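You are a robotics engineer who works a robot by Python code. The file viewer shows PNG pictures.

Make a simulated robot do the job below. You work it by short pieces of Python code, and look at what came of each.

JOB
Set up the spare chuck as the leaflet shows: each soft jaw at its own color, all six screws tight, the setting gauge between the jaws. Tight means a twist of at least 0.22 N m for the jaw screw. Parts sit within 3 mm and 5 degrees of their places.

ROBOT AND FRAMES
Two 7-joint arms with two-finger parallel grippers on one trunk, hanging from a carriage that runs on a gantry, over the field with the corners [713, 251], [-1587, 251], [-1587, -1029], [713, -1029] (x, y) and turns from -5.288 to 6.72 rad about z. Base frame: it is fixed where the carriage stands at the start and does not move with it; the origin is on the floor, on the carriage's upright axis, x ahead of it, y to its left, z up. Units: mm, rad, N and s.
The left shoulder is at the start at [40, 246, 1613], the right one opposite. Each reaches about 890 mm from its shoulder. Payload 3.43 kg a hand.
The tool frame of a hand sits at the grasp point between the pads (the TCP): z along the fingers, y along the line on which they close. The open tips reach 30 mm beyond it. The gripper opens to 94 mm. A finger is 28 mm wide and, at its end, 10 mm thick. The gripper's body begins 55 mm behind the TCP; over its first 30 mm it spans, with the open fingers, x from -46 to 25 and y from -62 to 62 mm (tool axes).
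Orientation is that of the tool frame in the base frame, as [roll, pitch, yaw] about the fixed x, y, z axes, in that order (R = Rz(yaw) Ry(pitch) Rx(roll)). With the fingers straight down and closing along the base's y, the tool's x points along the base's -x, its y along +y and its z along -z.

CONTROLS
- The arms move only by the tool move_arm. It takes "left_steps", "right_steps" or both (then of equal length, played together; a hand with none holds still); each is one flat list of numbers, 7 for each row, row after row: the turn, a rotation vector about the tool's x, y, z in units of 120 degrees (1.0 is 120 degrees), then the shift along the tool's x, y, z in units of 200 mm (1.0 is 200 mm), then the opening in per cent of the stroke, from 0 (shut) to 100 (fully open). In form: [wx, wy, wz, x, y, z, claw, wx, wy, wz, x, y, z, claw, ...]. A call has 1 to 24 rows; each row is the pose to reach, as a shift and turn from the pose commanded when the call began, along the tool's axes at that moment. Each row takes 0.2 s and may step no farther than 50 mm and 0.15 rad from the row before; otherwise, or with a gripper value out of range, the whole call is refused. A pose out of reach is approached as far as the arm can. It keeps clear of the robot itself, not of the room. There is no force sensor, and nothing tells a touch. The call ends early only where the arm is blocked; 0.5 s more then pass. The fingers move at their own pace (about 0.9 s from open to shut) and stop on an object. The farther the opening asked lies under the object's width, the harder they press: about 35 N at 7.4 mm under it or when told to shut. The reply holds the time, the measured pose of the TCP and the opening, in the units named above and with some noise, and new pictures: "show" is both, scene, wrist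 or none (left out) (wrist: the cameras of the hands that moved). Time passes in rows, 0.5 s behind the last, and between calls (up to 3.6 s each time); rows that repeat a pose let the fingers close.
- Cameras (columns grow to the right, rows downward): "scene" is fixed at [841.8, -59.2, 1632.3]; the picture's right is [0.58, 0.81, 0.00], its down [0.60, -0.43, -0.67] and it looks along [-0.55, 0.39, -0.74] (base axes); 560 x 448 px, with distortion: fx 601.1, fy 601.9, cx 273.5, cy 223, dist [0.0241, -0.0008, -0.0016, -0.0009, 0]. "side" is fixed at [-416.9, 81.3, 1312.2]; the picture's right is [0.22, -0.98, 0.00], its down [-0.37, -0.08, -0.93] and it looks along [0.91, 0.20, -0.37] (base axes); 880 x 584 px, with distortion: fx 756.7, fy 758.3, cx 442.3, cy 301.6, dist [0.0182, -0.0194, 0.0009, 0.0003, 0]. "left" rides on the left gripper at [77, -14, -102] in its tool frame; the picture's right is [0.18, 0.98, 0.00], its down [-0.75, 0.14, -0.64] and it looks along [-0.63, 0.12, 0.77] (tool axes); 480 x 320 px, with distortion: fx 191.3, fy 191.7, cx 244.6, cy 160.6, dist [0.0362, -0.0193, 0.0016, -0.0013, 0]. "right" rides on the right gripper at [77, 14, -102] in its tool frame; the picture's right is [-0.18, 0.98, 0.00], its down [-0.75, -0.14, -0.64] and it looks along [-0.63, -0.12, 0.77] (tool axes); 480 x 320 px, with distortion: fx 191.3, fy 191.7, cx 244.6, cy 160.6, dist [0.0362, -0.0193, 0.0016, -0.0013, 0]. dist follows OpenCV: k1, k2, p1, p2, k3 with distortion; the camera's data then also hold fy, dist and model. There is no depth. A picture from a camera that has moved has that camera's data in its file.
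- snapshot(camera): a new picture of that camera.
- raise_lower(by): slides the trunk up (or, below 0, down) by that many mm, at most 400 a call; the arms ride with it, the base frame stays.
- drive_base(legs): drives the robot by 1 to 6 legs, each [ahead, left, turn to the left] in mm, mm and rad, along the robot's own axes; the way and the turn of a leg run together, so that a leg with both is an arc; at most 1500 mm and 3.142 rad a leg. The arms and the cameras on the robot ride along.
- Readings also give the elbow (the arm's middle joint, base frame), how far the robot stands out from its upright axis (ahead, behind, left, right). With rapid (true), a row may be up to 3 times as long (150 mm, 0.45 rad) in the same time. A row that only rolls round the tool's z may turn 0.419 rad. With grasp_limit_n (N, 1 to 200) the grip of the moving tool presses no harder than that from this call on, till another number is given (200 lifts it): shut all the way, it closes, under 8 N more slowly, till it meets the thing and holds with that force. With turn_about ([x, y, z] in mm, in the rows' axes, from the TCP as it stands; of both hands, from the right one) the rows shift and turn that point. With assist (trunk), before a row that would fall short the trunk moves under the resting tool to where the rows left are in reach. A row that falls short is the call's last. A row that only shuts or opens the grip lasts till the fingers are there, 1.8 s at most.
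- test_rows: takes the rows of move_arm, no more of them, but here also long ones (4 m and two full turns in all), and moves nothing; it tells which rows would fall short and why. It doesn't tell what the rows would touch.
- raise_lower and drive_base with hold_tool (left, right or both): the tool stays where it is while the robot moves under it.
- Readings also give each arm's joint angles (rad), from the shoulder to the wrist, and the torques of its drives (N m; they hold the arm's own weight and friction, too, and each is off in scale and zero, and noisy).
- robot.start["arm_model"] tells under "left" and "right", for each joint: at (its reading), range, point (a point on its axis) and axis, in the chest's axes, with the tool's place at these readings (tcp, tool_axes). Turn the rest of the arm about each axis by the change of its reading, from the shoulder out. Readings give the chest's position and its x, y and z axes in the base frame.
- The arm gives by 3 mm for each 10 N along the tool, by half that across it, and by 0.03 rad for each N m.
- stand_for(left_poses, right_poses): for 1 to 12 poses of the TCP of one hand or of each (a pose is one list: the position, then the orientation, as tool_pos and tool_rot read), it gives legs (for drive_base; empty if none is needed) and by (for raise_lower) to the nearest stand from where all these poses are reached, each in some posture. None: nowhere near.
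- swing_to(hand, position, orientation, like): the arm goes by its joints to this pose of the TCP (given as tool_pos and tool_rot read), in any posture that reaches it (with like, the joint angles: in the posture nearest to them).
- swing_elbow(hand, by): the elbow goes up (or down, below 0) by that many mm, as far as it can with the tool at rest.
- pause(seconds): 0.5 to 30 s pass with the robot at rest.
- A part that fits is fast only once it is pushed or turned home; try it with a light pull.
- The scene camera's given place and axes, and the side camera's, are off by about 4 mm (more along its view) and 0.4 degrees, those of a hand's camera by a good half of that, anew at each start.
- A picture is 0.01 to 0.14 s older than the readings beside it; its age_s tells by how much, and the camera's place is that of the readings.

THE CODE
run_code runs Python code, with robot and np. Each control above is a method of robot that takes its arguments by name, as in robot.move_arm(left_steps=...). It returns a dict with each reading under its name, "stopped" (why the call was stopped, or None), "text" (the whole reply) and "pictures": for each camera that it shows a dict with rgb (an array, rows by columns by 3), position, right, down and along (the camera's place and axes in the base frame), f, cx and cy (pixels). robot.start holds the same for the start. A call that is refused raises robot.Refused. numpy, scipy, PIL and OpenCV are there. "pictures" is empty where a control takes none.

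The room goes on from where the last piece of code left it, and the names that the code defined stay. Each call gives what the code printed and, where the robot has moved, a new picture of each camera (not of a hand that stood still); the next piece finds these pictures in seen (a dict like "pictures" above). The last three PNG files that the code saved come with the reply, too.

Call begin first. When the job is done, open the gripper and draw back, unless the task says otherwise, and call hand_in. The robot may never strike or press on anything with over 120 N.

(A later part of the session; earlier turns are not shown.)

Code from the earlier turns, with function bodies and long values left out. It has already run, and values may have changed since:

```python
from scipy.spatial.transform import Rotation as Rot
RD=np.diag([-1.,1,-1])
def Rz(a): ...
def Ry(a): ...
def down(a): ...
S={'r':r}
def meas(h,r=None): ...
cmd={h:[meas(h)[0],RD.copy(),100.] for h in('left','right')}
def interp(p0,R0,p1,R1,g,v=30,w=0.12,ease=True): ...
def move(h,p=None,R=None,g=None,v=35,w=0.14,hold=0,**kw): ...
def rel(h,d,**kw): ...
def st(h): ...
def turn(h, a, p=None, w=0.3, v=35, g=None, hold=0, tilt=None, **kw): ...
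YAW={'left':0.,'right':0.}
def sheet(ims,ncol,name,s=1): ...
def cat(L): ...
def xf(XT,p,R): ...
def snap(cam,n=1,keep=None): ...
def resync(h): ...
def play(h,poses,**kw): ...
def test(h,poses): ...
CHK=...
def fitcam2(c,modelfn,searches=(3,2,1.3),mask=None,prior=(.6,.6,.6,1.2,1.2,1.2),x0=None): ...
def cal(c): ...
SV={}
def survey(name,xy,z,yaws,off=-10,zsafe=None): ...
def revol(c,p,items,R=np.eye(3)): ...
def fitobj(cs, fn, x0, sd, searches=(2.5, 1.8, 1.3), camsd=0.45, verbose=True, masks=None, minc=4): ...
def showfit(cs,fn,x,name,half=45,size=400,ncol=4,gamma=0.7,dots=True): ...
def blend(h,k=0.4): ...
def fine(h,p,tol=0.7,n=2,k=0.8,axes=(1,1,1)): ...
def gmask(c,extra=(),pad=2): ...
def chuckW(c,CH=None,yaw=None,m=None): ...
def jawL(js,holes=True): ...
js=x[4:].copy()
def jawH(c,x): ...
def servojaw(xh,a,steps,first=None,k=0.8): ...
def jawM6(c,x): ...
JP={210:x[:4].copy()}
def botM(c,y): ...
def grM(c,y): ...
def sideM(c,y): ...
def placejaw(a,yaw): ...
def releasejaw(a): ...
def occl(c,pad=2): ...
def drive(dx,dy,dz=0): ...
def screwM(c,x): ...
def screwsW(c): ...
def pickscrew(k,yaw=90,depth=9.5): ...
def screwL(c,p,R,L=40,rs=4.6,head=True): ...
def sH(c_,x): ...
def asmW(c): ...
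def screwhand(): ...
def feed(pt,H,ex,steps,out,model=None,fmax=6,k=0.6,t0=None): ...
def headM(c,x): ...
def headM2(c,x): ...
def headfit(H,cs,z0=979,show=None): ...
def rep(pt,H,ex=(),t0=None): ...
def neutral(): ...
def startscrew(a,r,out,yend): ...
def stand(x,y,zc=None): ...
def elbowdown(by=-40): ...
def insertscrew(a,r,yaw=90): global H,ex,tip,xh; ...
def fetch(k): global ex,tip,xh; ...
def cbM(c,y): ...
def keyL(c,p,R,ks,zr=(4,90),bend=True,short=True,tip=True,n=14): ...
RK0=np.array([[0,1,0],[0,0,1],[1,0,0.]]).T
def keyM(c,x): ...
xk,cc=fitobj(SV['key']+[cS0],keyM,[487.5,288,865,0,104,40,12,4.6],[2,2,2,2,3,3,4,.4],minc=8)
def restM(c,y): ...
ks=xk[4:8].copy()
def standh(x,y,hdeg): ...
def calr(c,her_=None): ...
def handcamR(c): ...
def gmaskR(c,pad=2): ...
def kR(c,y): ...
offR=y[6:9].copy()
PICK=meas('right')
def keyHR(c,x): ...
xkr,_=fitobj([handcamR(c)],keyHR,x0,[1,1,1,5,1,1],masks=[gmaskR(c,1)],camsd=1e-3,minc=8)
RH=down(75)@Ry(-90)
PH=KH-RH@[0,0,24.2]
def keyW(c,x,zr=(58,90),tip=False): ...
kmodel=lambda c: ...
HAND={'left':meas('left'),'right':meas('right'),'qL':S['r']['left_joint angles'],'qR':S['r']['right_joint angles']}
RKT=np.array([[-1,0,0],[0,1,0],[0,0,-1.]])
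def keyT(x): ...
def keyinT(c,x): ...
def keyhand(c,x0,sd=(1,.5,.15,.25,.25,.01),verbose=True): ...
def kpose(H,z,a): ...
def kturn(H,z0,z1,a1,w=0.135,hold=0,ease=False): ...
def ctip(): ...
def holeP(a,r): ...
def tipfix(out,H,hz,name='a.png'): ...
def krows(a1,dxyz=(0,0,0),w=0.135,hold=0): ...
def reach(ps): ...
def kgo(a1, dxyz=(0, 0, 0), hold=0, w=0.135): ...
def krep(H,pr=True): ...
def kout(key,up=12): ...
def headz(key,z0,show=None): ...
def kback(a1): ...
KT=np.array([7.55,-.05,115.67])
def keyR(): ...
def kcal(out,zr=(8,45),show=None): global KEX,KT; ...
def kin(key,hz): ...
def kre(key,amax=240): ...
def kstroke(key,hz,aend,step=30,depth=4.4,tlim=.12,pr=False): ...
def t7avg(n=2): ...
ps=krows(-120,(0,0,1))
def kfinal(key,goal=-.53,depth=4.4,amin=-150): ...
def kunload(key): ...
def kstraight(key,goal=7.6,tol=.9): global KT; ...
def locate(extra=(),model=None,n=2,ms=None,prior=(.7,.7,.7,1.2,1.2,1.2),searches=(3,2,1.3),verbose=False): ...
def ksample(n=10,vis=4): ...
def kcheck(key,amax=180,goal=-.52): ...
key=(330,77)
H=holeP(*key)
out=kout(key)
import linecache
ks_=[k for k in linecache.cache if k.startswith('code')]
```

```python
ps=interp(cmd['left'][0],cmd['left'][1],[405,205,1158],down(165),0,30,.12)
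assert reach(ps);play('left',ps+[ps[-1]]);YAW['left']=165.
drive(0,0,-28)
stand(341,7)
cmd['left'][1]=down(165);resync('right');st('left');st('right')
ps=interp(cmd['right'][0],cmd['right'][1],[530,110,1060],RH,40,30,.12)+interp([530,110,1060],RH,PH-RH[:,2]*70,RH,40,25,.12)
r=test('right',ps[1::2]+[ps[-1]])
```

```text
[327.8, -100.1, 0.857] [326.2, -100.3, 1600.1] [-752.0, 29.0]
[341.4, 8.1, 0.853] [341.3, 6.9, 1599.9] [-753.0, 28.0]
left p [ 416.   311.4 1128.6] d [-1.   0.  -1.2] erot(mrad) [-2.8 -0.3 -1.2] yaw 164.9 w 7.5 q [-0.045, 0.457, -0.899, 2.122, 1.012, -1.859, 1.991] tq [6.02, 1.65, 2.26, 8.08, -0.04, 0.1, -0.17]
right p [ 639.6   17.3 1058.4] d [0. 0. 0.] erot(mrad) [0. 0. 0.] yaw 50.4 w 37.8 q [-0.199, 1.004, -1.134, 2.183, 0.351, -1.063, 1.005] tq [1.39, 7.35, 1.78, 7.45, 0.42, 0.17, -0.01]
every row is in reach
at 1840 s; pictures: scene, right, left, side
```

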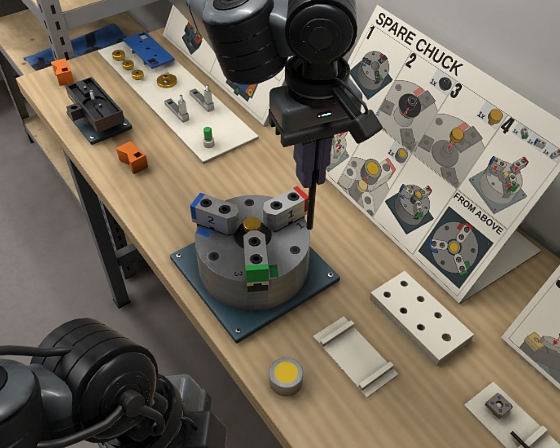

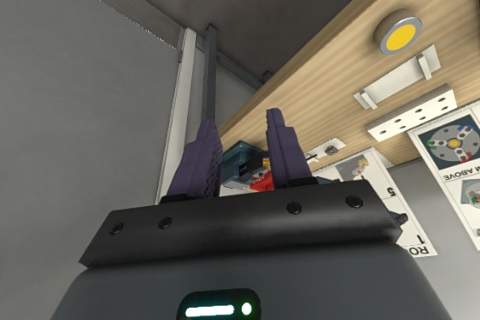

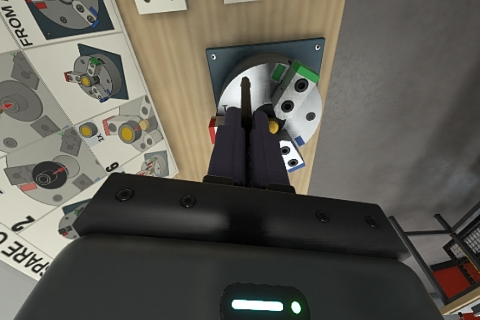

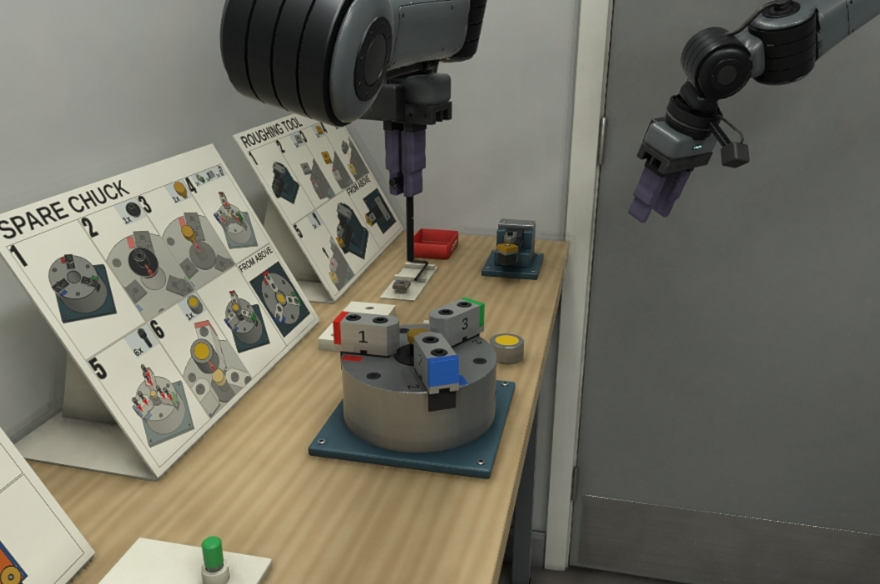

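```python
play('right',ps+[ps[-1]]);st('right')
pl=np.array([540.3,289.9,1085.6])
ps=interp(cmd['left'][0],cmd['left'][1],pl+[0,0,30],down(165),0,25,.12)+interp(pl+[0,0,30],down(165),pl,down(165),0,12,.12)
assert reach(ps);play('left',ps+[ps[-1]]);st('left')
pL,RL=meas('left');print('tip',pL+RL@KT)
cR=snap('right',3);cS,cD=cal(snap('scene',4)),cal(snap('side',4))
def kfn(c,x):
    R=Rot.from_rotvec(np.radians(x[3:6])).as_matrix()@RL@RKT
    return keyL(c,x[:3]-R@[0,0,40],R,ks,zr=(4,72 if c['cam']!='scene' else 45),bend=False,short=False,tip=True,n=12)
x0=np.r_[pL+RL@(KT-[0,0,40]),0,0,0]
cRc=calr(cR);cRc=dict(cRc,position=cRc['position']+offR)
xw2,cc=fitobj([cRc,cS,cD],kfn,x0,[2,2,2,.7,.7,.1],masks=[gmaskR(cR,1),None,None],minc=8,camsd=.6)
print(x0);showfit(cc,kfn,xw2,'a.png',60,560,3,gamma=.6)
```

```text
right p [ 526.   198.8 1010.6] d [ 0.38 -0.21  0.6 ] erot(mrad) [-1.7  0.6 -1.8] yaw 74.9 w 37.8 q [-0.126, 0.197, -1.356, 1.0, 1.112, 0.501, 0.642] tq [-0.25, -2.36, -0.93, 5.78, 1.17, 0.82, 0.02]
left p [ 541.7  287.9 1085. ] d [ 1.4 -2.  -0.6] erot(mrad) [-2.8 -0.3  0.8] yaw 165.0 w 7.5 q [0.094, 0.101, -0.908, 1.698, 0.925, -1.744, 2.011] tq [8.43, -5.64, 1.52, 8.03, -0.04, 0.14, -0.18]
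tip [548.91 285.74 969.34]
fit [ 548.01  286.22 1010.55    0.3     0.22    0.  ] +- [0.44 0.44 0.43 0.28 0.23 0.1 ] res 0.11 n [30, 30, 30]
[ 548.9   285.85 1009.34    0.      0.      0.  ]
at 1849 s; pictures: scene, right, left, side, a.png
```

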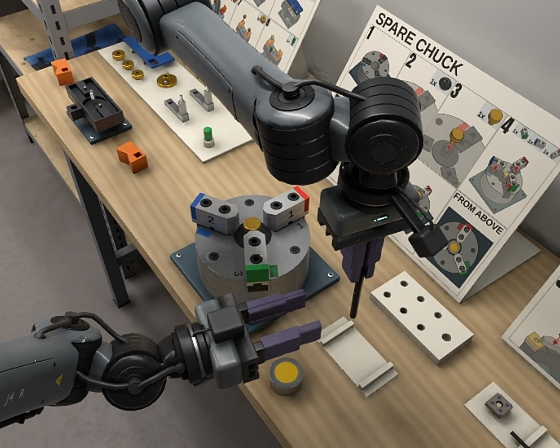

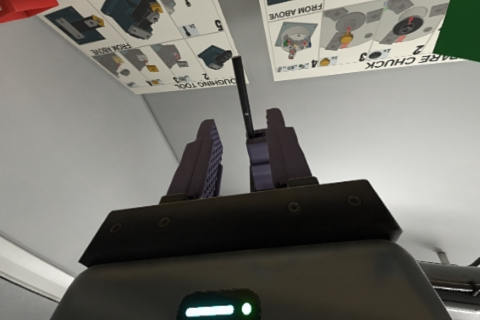

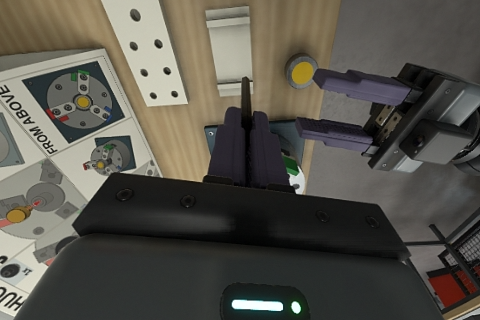

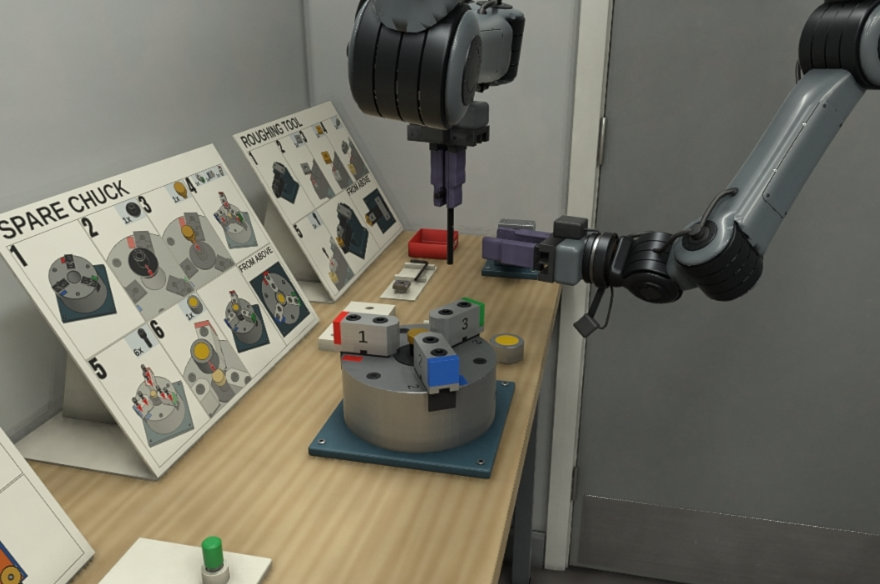

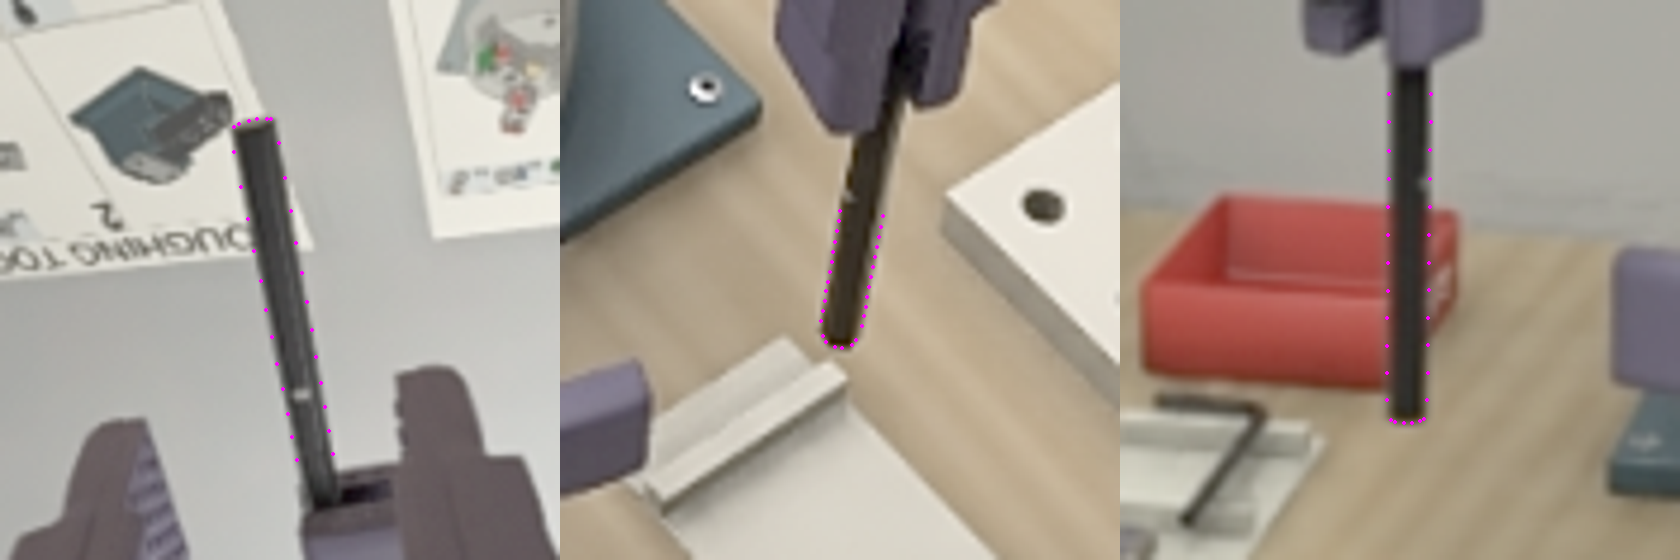

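```python
tgR=xw2[:3]-RH[:,2]*24.0-offR+[0,0,-.3]
print(tgR)
blend('right',.5)
move('right',tgR-RH[:,2]*25,RH,v=12,hold=1);fine('right',tgR-RH[:,2]*25,tol=.7,k=.6,n=1)
rel('right',RH[:,2]*25,v=7,hold=1);fine('right',tgR,tol=.7,k=.6);st('right')
cR=snap('right',3);cL=cal(snap('left',3))
def keyHR2(c,x): return keyL(c,x[:3],Rot.from_rotvec(np.radians(x[3:6])).as_matrix()@RD@RK0,ks,zr=(4,60),bend=False,short=False)
x1,_=fitobj([handcamR(cR)],keyHR2,xkr,[1,2,1,.1,1,1],masks=[gmaskR(cR,1)],camsd=1e-3,minc=8)
print(xkr,x1)
showfit([handcamR(cR)],keyHR2,x1,'a.png',50,700,1,gamma=.6)
```

```text
[ 542.82  262.67 1010.35]
right p [ 542.9  262.7 1011.2] d [ 0.47  0.97 -0.11] erot(mrad) [-1.8  0.4 -3. ] yaw 74.8 w 37.8 q [-0.035, 0.115, -1.307, 0.92, 1.016, 0.471, 0.63] tq [2.8, -4.39, -0.25, 5.56, 1.14, 0.97, -0.02]
fit [40.5   1.43 24.54 -0.9  -0.3   0.41] +- [0.25 0.14 0.84 0.1  0.94 0.22] res 0.05 n [34]
[39.51 -0.25 24.2  -0.9  -0.28  0.01] [40.5   1.43 24.54 -0.9  -0.3   0.41]
at 1853 s; pictures: scene, right, side, a.png
```

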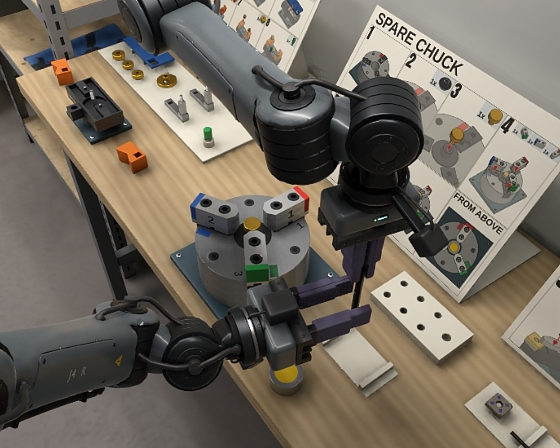

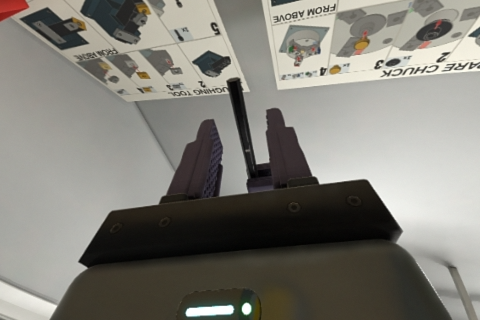

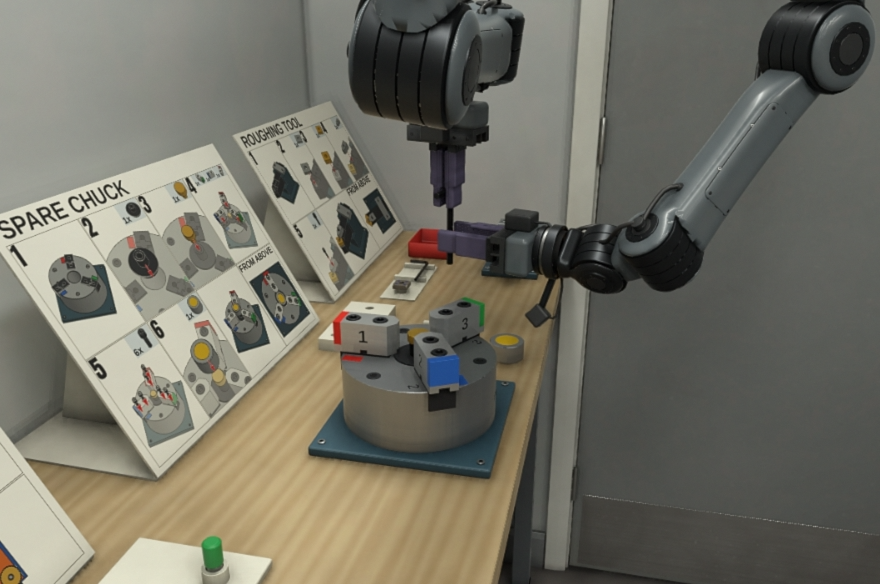

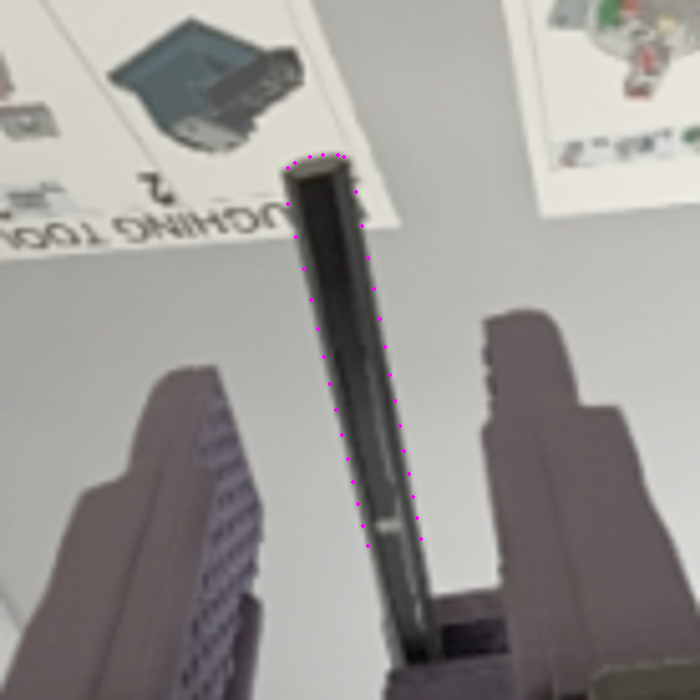

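```python
rel('right',RH@[0.3,1.3,.6],v=3,hold=2);st('right')
p,R,_=cmd['right'];play('right',[(p,R,g) for g in(32,25,19,15,12,10,8,6,3,0,0,0,0)]);st('right');st('left')
assert 5<S['r']['right_gripper_width']<10
p,R,_=cmd['left'];play('left',[(p,R,g) for g in(8,14,22,32,40,40,40)]);st('left')
rel('left',[0,0,45],v=10,hold=1);st('left');st('right')
cR=snap('right',3);cS,cD=cal(snap('scene',4)),cal(snap('side',4))
x2,_=fitobj([handcamR(cR)],keyHR,xkr,[1,1,1,5,1,1],masks=[gmaskR(cR,1)],camsd=1e-3,minc=8)
pr,Rr=meas('right');Rk=Rr@Rot.from_rotvec(np.radians(x2[3:6])).as_matrix()@RD@RK0;pk=pr+offR+Rr@x2[:3]
cRc=calr(cR);cRc=dict(cRc,position=cRc['position']+offR)
showfit([cRc,cS,cD],lambda c_,x:keyL(c_,pk,Rk,ks),None,'a.png',70,560,3,gamma=.6)
```

```text
right p [ 541.9  262.4 1010.7] d [ 0.57 -0.24 -0.31] erot(mrad) [-1.7  0.6 -4.8] yaw 74.7 w 37.8 q [-0.035, 0.11, -1.306, 0.916, 1.016, 0.475, 0.63] tq [2.29, -4.13, -0.36, 5.91, 1.14, 0.83, 0.04]
right p [ 541.9  262.4 1010.5] d [ 0.57 -0.24 -0.51] erot(mrad) [-0.9  5.7 -3.8] yaw 74.5 w 7.7 q [-0.035, 0.11, -1.304, 0.916, 1.014, 0.475, 0.634] tq [2.37, -4.18, -0.18, 5.98, 1.17, 0.86, -0.07]
left p [ 541.1  289.2 1083.9] d [ 0.8 -0.7 -1.7] erot(mrad) [-3.  -1.3 -1.2] yaw 164.9 w 7.5 q [0.093, 0.101, -0.904, 1.698, 0.925, -1.742, 2.009] tq [8.56, -5.6, 0.89, 8.22, -0.07, 0.04, -0.09]
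left p [ 541.2  289.1 1083.9] d [ 0.9 -0.8 -1.7] erot(mrad) [-2.1 -1.5 -1.2] yaw 164.9 w 37.7 q [0.093, 0.101, -0.906, 1.698, 0.925, -1.742, 2.009] tq [8.37, -5.56, 1.1, 8.04, -0.04, 0.1, -0.14]
left p [ 541.6  289.4 1131. ] d [ 1.3 -0.5  0.4] erot(mrad) [-2.1 -1.5 -1.2] yaw 164.9 w 37.7 q [0.185, 0.18, -0.995, 1.82, 0.916, -1.892, 2.119] tq [9.53, -4.24, 2.04, 7.91, -0.1, 0.01, -0.13]
right p [ 541.8  262.4 1010.4] d [ 0.47 -0.24 -0.61] erot(mrad) [-0.9  2.7 -4.8] yaw 74.6 w 7.7 q [-0.035, 0.11, -1.306, 0.916, 1.016, 0.475, 0.634] tq [2.55, -4.18, -0.13, 5.82, 1.19, 0.94, 0.0]
fit [40.28  0.06 24.56  0.27 -0.06  0.26] +- [0.27 0.17 0.88 2.53 0.84 0.17] res 0.03 n [15]
at 1863 s; pictures: scene, right, left, side, a.png
```

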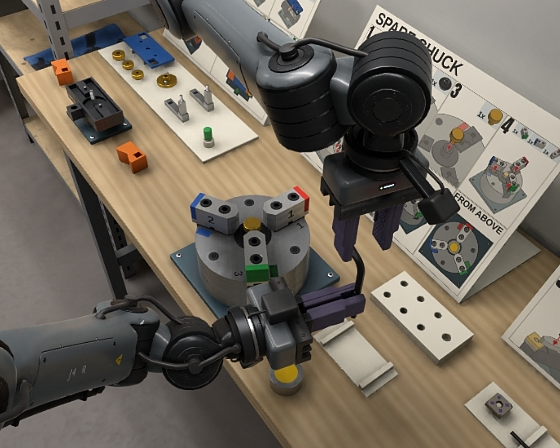

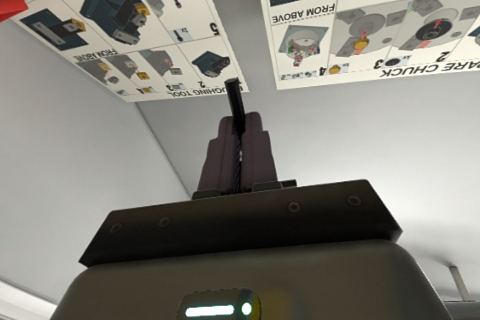

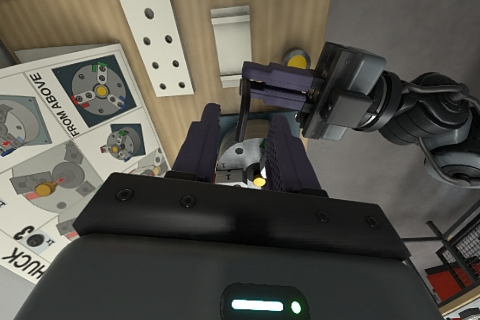

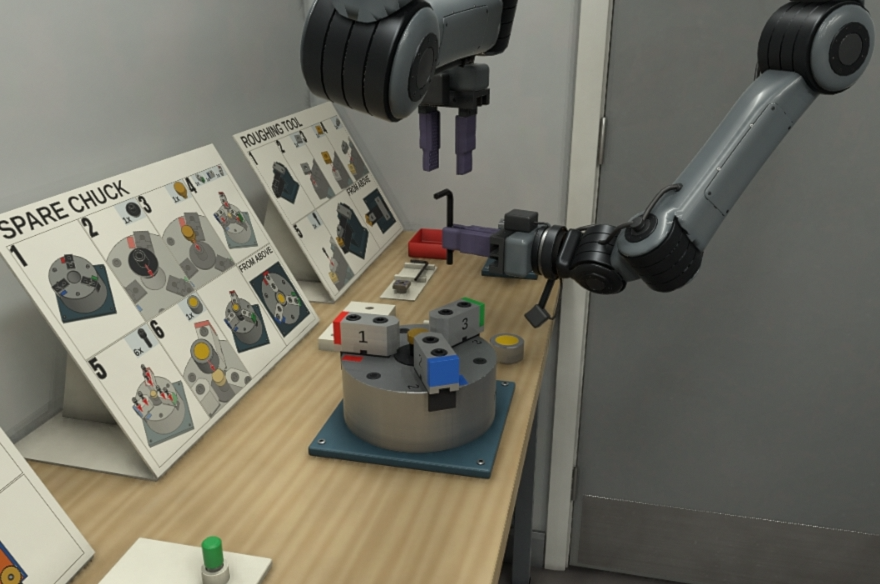

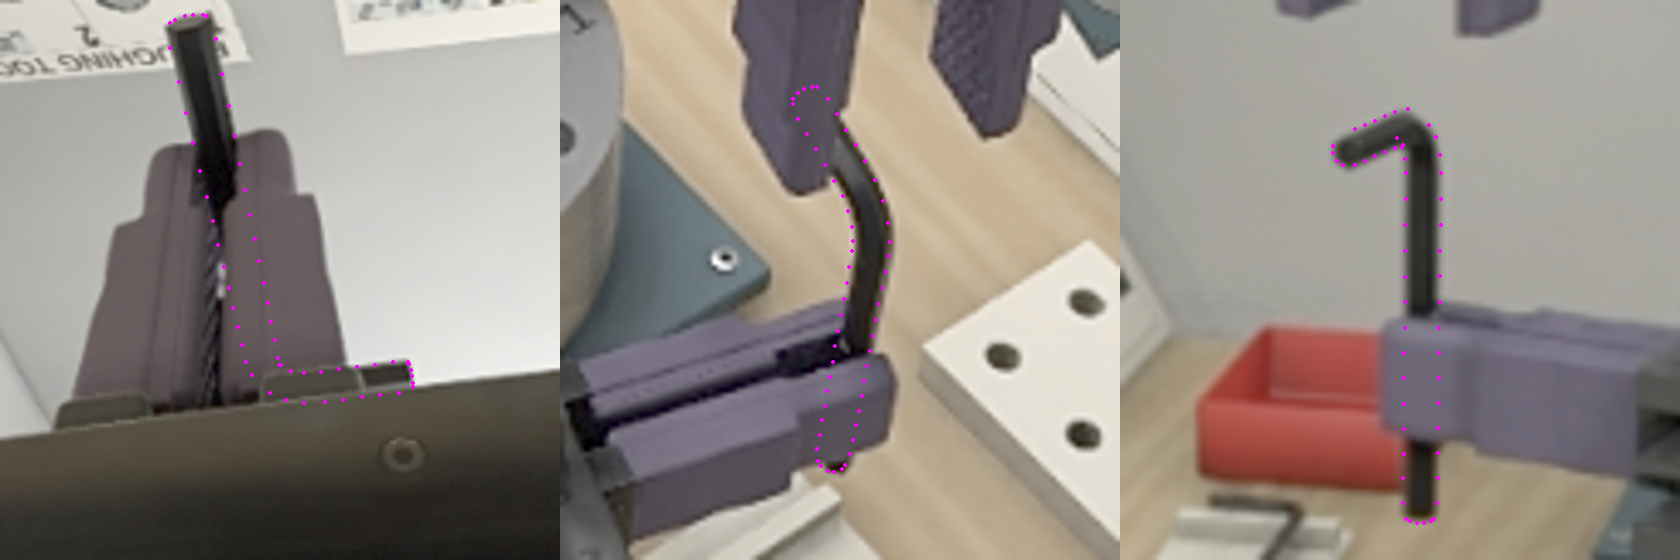

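```python
ps=interp(cmd['left'][0],cmd['left'][1],[400,280,1140],down(150),40,35,.14)+interp([400,280,1140],down(150),[210,250,1110],down(110),40,35,.14)
assert reach(ps);play('left',ps+[ps[-1]]);YAW['left']=110.;st('left')
ps=interp(cmd['right'][0],cmd['right'][1],[540,280,1020],down(75),0,25,.11)
r=test('right',ps);assert 'every row' in r['text']
play('right',ps+[ps[-1]]);YAW['right']=75.;st('right')
drive(0,0,-30)
turn('right',0,w=.2);st('right')
ps=interp(cmd['right'][0],cmd['right'][1],[528.5,288.5,930],down(0),0,20,.11)
r=test('right',ps+[(np.array([528.5,288.5,889.]),down(0),0)]);assert 'every row' in r['text']
play('right',ps+[ps[-1]]);st('right')
cR=snap('right',3);cS,cD=cal(snap('scene',4)),cal(snap('side',4))
x2,_=fitobj([handcamR(cR)],keyHR,x2,[1,1,1,5,1,1],masks=[gmaskR(cR,1)],camsd=1e-3,minc=8)
pr,Rr=meas('right');Rk=Rr@Rot.from_rotvec(np.radians(x2[3:6])).as_matrix()@RD@RK0;pk=pr+offR+Rr@x2[:3];print(pk,Rk)
cRc=calr(cR);cRc=dict(cRc,position=cRc['position']+offR)
showfit([cRc,cS],lambda c_,x:cat([keyL(c_,pk,Rk,ks),keyM(c_,xk)]),None,'a.png',80,750,2,gamma=.7)
```

```text
left p [ 209.6  248.4 1110.2] d [-0.4 -1.6  0.2] erot(mrad) [-4.6  1.1  0.7] yaw 110.0 w 37.7 q [-0.953, -0.176, -0.122, 2.4, 1.051, -1.339, -0.047] tq [-4.87, -0.71, -1.01, 7.33, -0.02, -0.01, -0.09]
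every row is in reach
right p [ 540.7  280.9 1019.5] d [ 0.7  0.9 -0.5] erot(mrad) [ 2.7 -1.3  5.6] yaw 75.3 w 7.7 q [0.037, -0.023, -0.733, 1.47, -0.094, -1.508, 0.37] tq [7.6, -6.5, -0.61, 8.29, 0.02, 0.03, 0.07]
[341.5, 8.5, 0.853] [342.3, 6.4, 1569.8] [-723.0, 58.0]
right p [540.2 280.9 987.2] d [-0.4  1.2 -3.6] erot(mrad) [-3.6  1.   3.6] yaw 0.2 w 7.7 q [0.026, -0.087, -0.799, 1.421, 0.543, -1.492, 1.114] tq [7.6, -8.34, -0.48, 8.14, -0.1, 0.01, -0.01]
every row is in reach
right p [528.6 289.5 927.5] d [ 0.1  1.  -2.5] erot(mrad) [-1.6  1.   5.6] yaw 0.3 w 7.7 q [0.056, -0.127, -0.745, 1.19, 0.211, -1.314, 1.401] tq [7.63, -8.15, -1.16, 8.37, -0.01, -0.09, 0.11]
fit [40.3   0.06 24.65 -0.64 -0.    0.23] +- [0.26 0.17 0.89 2.49 0.83 0.19] res 0.03 n [15]
[487.25 289.66 902.79] [[-0.    0.    1.  ]
 [ 1.   -0.01  0.  ]
 [ 0.01  1.   -0.  ]]
at 1877 s; pictures: scene, right, left, side, a.png
```

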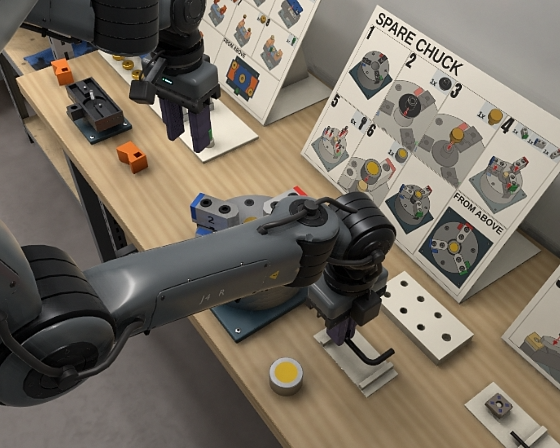

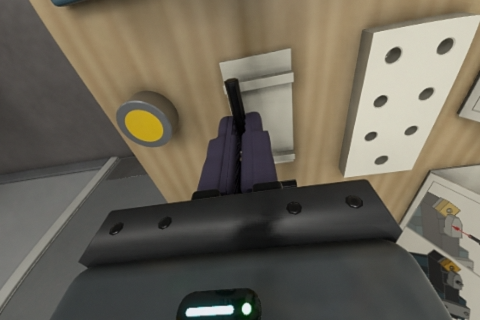

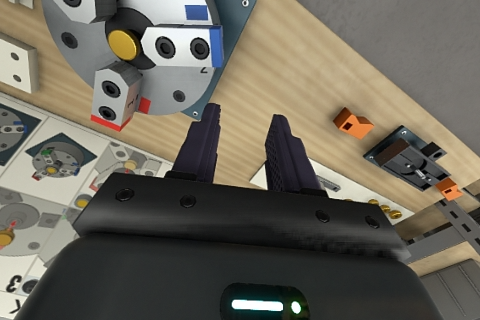

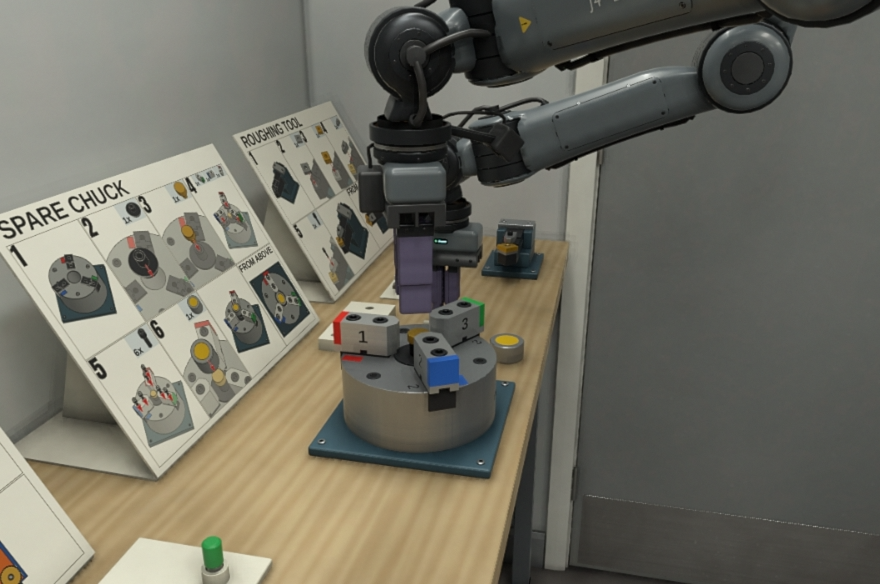

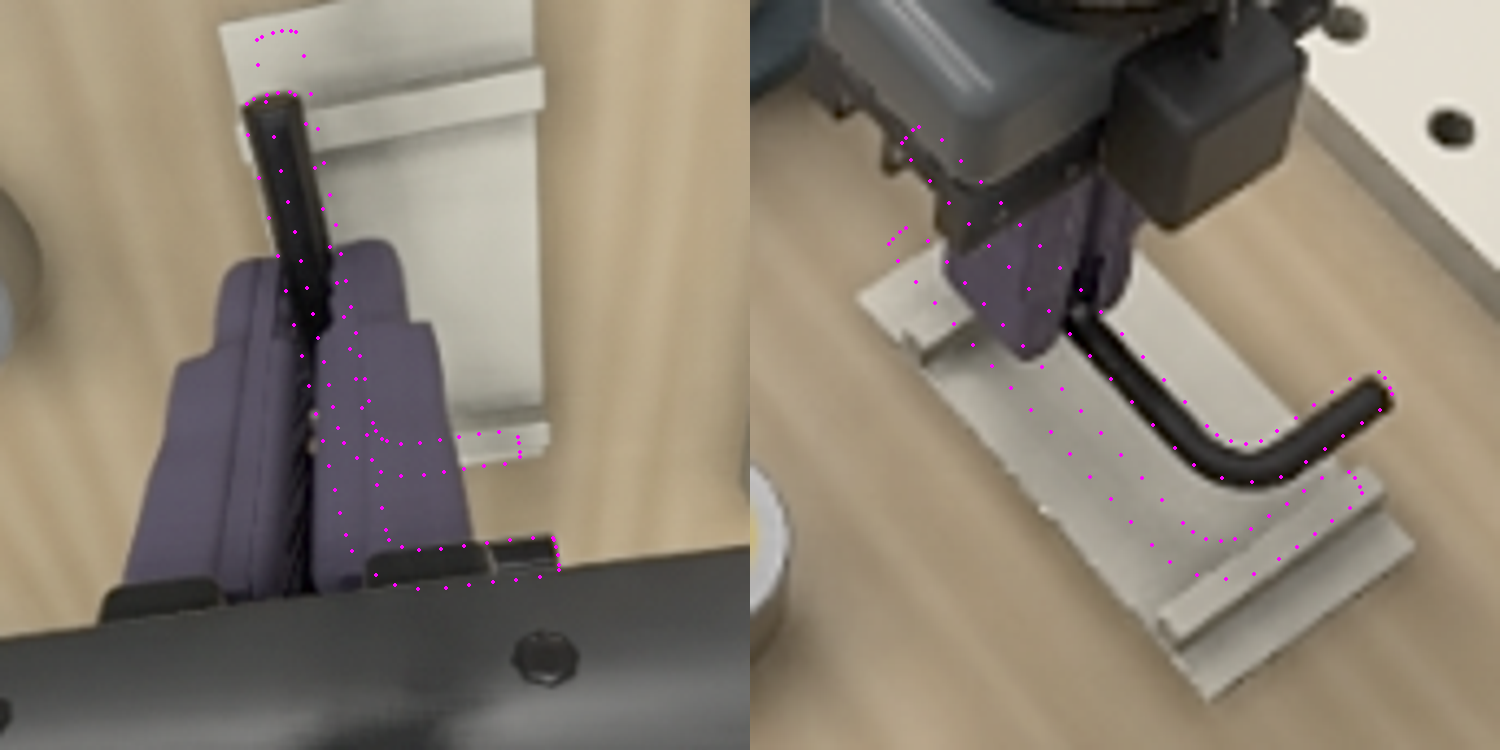

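```python
tg=pr+(xk[:3]-pk)+[0,0,.3];print(tg)
blend('right',.6)
move('right',tg+[0,0,12],down(0),v=8,hold=1);fine('right',tg+[0,0,12],tol=.7,k=.6);st('right')
rel('right',[0,0,-7],v=4,hold=1);fine('right',tg+[0,0,5],tol=.7,k=.6,n=1);st('right')
rel('right',[0,0,tg[2]+1.5-meas('right')[0][2]],v=2.5,hold=1);st('right')
rel('right',[0,0,np.clip(tg[2]-meas('right')[0][2],-2,0)],v=1.5,hold=2);st('right')
p,R,_=cmd['right'];play('right',[(p,R,g) for g in(5,9,13,17,21,25,30,30,30)]);st('right')
rel('right',[0,0,15],v=5);rel('right',[0,0,50],v=15,hold=1)
cR=snap('right',3);cS=cal(snap('scene',4));cRc=calr(cR);cRc=dict(cRc,position=cRc['position']+offR)
showfit([cRc,cS],lambda c_,x:keyM(c_,xk),None,'a.png',80,750,2,gamma=.7)
```

```text
[529.21 288.3  889.26]
right p [529.4 287.9 901.5] d [ 0.19 -0.4   0.24] erot(mrad) [-0.6  2.  -5.6] yaw -0.3 w 7.7 q [0.073, -0.155, -0.717, 1.075, 0.199, -1.229, 1.401] tq [7.78, -8.47, -1.1, 7.88, -0.09, 0.07, 0.01]
right p [529.7 286.4 893.3] d [ 0.48 -1.41 -0.4 ] erot(mrad) [-2.6  2.  -5.6] yaw -0.3 w 7.7 q [0.079, -0.164, -0.712, 1.04, 0.195, -1.203, 1.403] tq [7.55, -8.59, -1.26, 8.2, -0.05, 0.03, 0.02]
right p [529.  289.1 892.1] d [-0.22  1.29  0.95] erot(mrad) [-0.6  2.  -5.6] yaw -0.3 w 7.7 q [0.084, -0.168, -0.707, 1.023, 0.192, -1.192, 1.403] tq [8.35, -9.1, -0.67, 7.71, -0.08, -0.08, 0.02]
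right p [530.3 289.9 891. ] d [1.08 2.09 1.85] erot(mrad) [-0.6  2.  -5.6] yaw -0.3 w 7.7 q [0.094, -0.157, -0.719, 1.019, 0.147, -1.194, 1.457] tq [7.02, -7.23, -0.16, 6.57, -0.07, 0.19, 0.01]
right p [529.  287.9 888.7] d [-0.22  0.09 -0.45] erot(mrad) [-2.6  0.  -5.6] yaw -0.3 w 27.7 q [0.096, -0.159, -0.719, 1.011, 0.147, -1.187, 1.457] tq [7.94, -8.86, -0.96, 7.26, -0.03, -0.04, 0.02]
at 1887 s; pictures: scene, right, side, a.png
```

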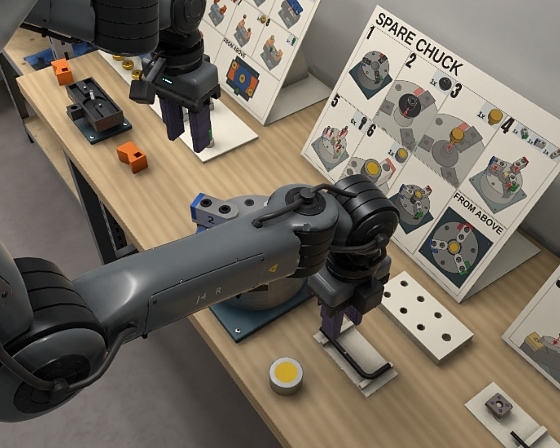

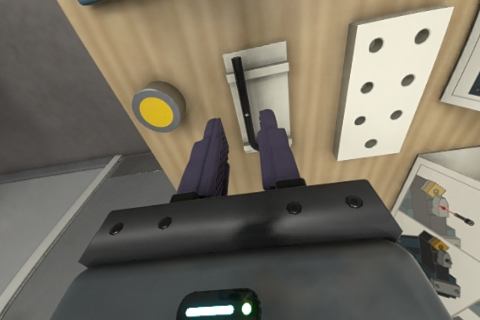

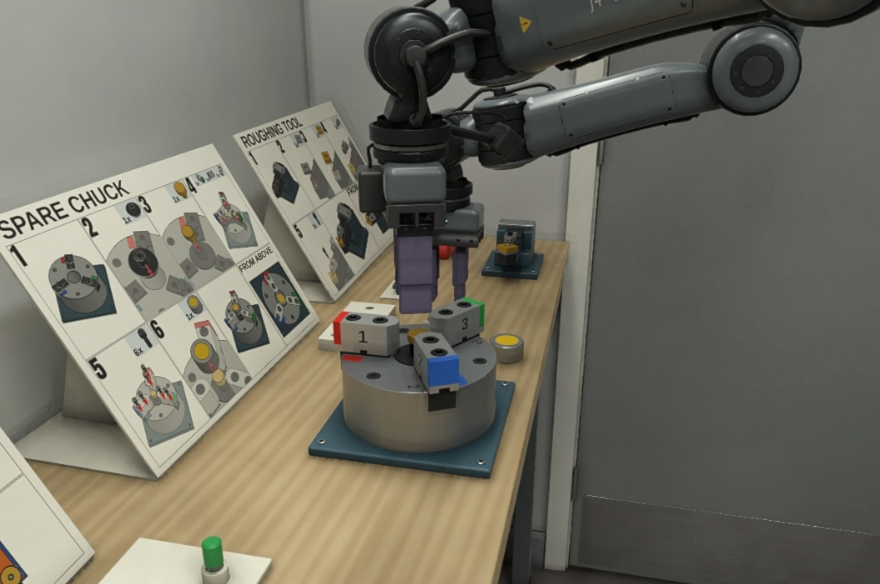

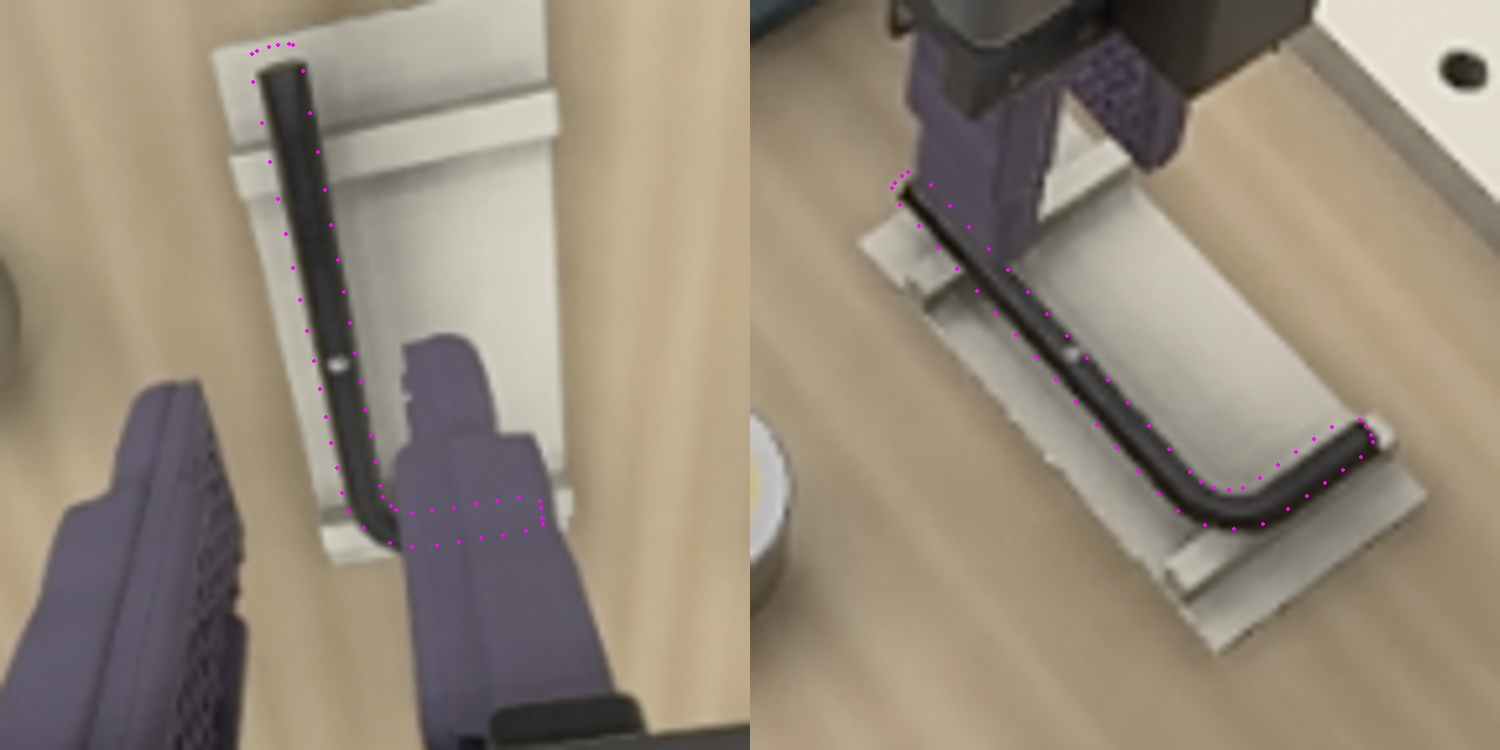

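```python
ps=interp(cmd['right'][0],cmd['right'][1],[540,260,1010],down(0),40,30,.12)+interp([540,260,1010],down(0),[640,20,1040],down(50)@Ry(-20),40,35,.12)
r=test('right',ps[1::2]+[ps[-1]]);assert 'every row' in r['text']
play('right',ps+[ps[-1]]);YAW['right']=50.;st('right')
print(SV.keys())
```

```text
every row is in reach
right p [ 640.1   19.1 1039.5] d [ 0.1 -0.9 -0.5] erot(mrad) [-0.2 -1.7 -4.6] yaw 49.8 w 37.7 q [-0.084, 1.044, -1.251, 2.222, 0.342, -1.107, 1.089] tq [1.56, 7.47, 2.06, 7.53, 0.5, 0.16, 0.0]
dict_keys(['cover', 'stop', 'jr', 'jb', 'key', 'scr'])
at 1891 s; pictures: scene, right, side
```

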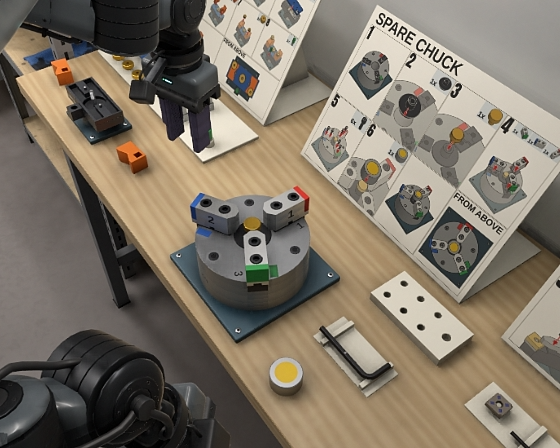

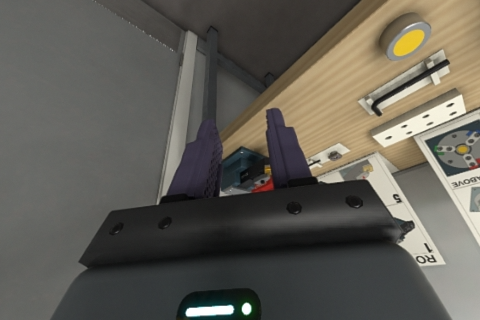

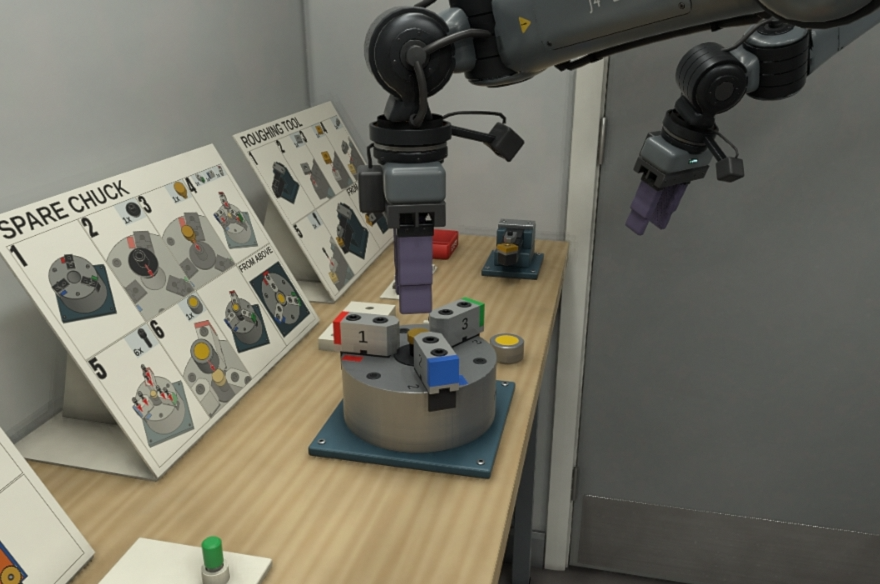

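```python
move('left',[260,290,1120],g=70)
stand(320,-80);cmd['left'][1]=down(YAW['left'])
CC=CHK[0];CV=[]
for a in(110,170,50,-10,-70):
    p=np.r_[CC[:2],1045]+Rz(a)@[10,0,0]
    turn('left',a,p,hold=1);CV.append(cal(snap('left',3)))
st('left')
turn('left',90,[430,230,1060]);
ims=survey('gauge',[521.8,200.2],945,(90,150,30,-30),off=-5)
sheet([c['rgb'][:200,100:400] for c in CV]+[c['rgb'][:200,100:400] for c in SV['gauge']],3,'a.png')
```

```text
[323.8, -82.3, 0.855] [319.8, -79.7, 1571.0] [-724.0, 57.0]
left p [ 337.   263.2 1048. ] d [ 0.77 -3.39  3.  ] erot(mrad) [1.  3.1 1.1] yaw -69.9 w 65.8 q [-0.463, -0.044, 0.04, 2.075, -0.52, -1.618, -1.614] tq [2.24, -0.65, -0.57, 8.54, -0.04, 0.01, -0.12]
left p [517.1 199.2 945. ] d [-0.37 -3.5   0.  ] erot(mrad) [3.9 3.5 1. ] yaw -29.9 w 65.8 q [0.127, 0.124, -0.686, 1.363, -0.761, -1.319, 0.042] tq [9.63, -3.89, 1.46, 7.53, -0.09, 0.1, -0.17]
at 1928 s; pictures: scene, right, left, side, a.png
```

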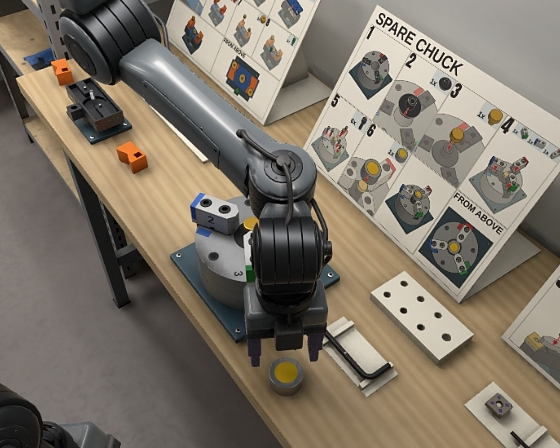

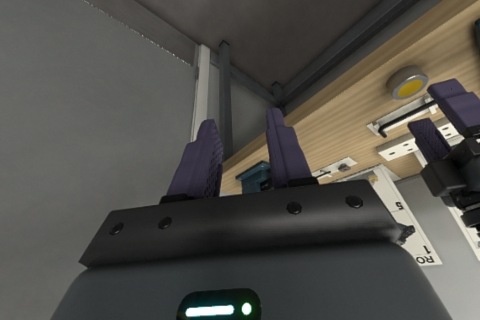

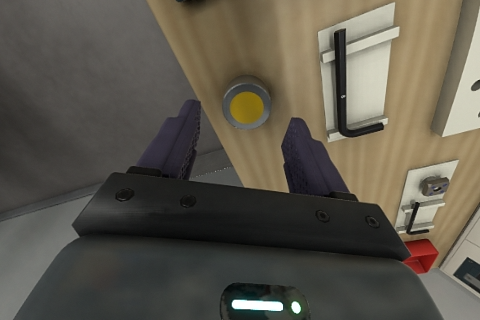

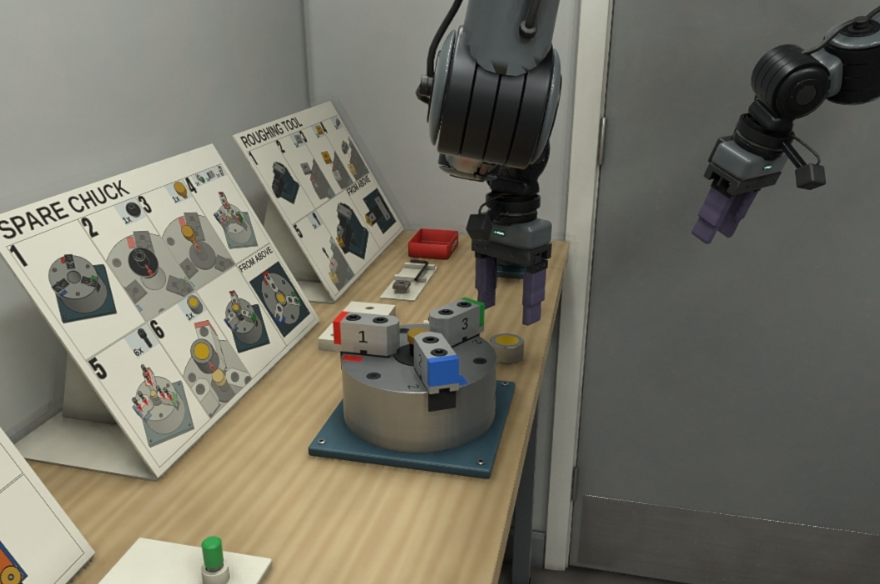

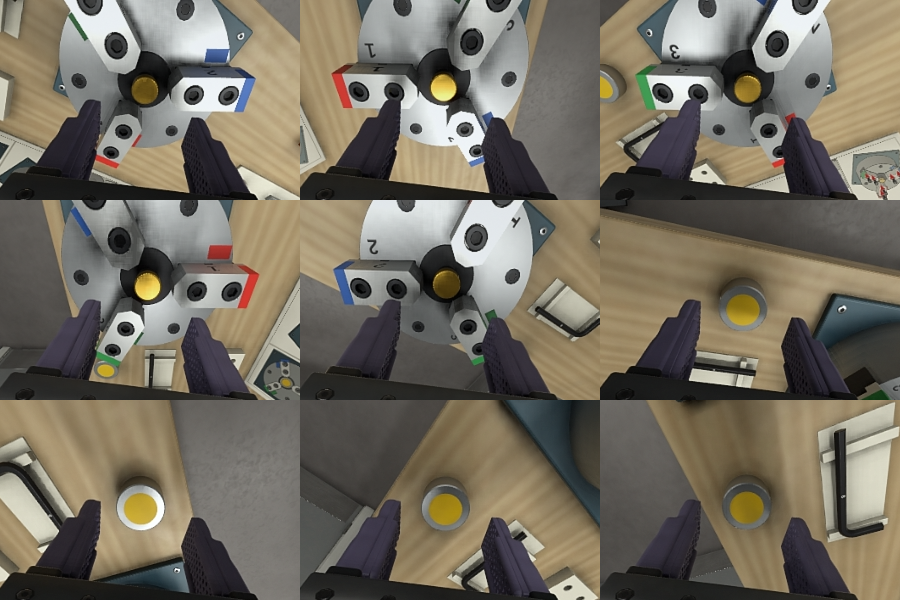

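```python
def gaugeM(c,x,base=True):
    # x,y,ztop,r,rdisc,zbottom
    it=[('full',x[4],0.2),('far',x[3]-.4,-.4,75),('side',x[3],-2,x[5]-x[2]+2)]
    if base: it.append(('near',x[3]-.3,x[5]-x[2]+.3,60))
    return revol(c,x[:3],it)
cS,cD=cal(snap('scene',4)),cal(snap('side',4))
cs=SV['gauge']+[cS]
xg,cc=fitobj(cs,gaugeM,[521.8,200.2,875.3,23.3,15.5,849],[2,2,2,1.5,1.5,.7],masks=[gmask(c) for c in SV['gauge']]+[None],searches=(3,2,1.3),camsd=.6,minc=6)
showfit(cc+[cD],gaugeM,xg,'a.png',38,480,3,gamma=.7)
print(js,JP)
CVc=[fitcam2(c,chuckW,(3,2,1.3),mask=gmask(c)|occl(c),prior=(1,1,1,1.2,1.2,1.2))[0] for c in CV]
JN={}
for a,j in JP.items():
    fn=lambda c,x:xf(jawL(js,False),x[:3],Rz(x[3]))
    x,_=fitobj(CVc,fn,j,[1,1,1,1],masks=[gmask(c) for c in CV],camsd=.1,minc=6,searches=(2,1.3),verbose=False)
    JN[a]=x;d=Rz(-a)@(x[:3]-CC);print(a,x,'radial, tangential, z',d,'was',Rz(-a)@(j[:3]-CC))
```

```text
fit [521.67 200.17 875.02  23.2   15.88 848.5 ] +- [0.28 0.29 0.49 0.1  0.06 0.51] res 0.12 n [48, 49, 50, 46, 49]
[ 15.55  35.34  26.52 -36.91 -27.76   4.95   8.91] {210: array([279.86, 245.44, 973.27, 210.09]), 90: array([333.1 , 337.06, 973.27,  90.14]), 330: array([385.14, 245.44, 973.27, 330.41])}
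210 [280.18 245.34 973.23 209.24] radial, tangential, z [60.9   0.23 39.  ] was [61.13 -0.02 39.04]
90 [332.59 336.55 973.12  89.58] radial, tangential, z [60.57  0.21 38.9 ] was [61.07 -0.29 39.04]
330 [385.73 245.63 973.15 329.43] radial, tangential, z [61.01  0.17 38.93] was [60.6  -0.29 39.04]
at 1928 s; pictures: a.png
```

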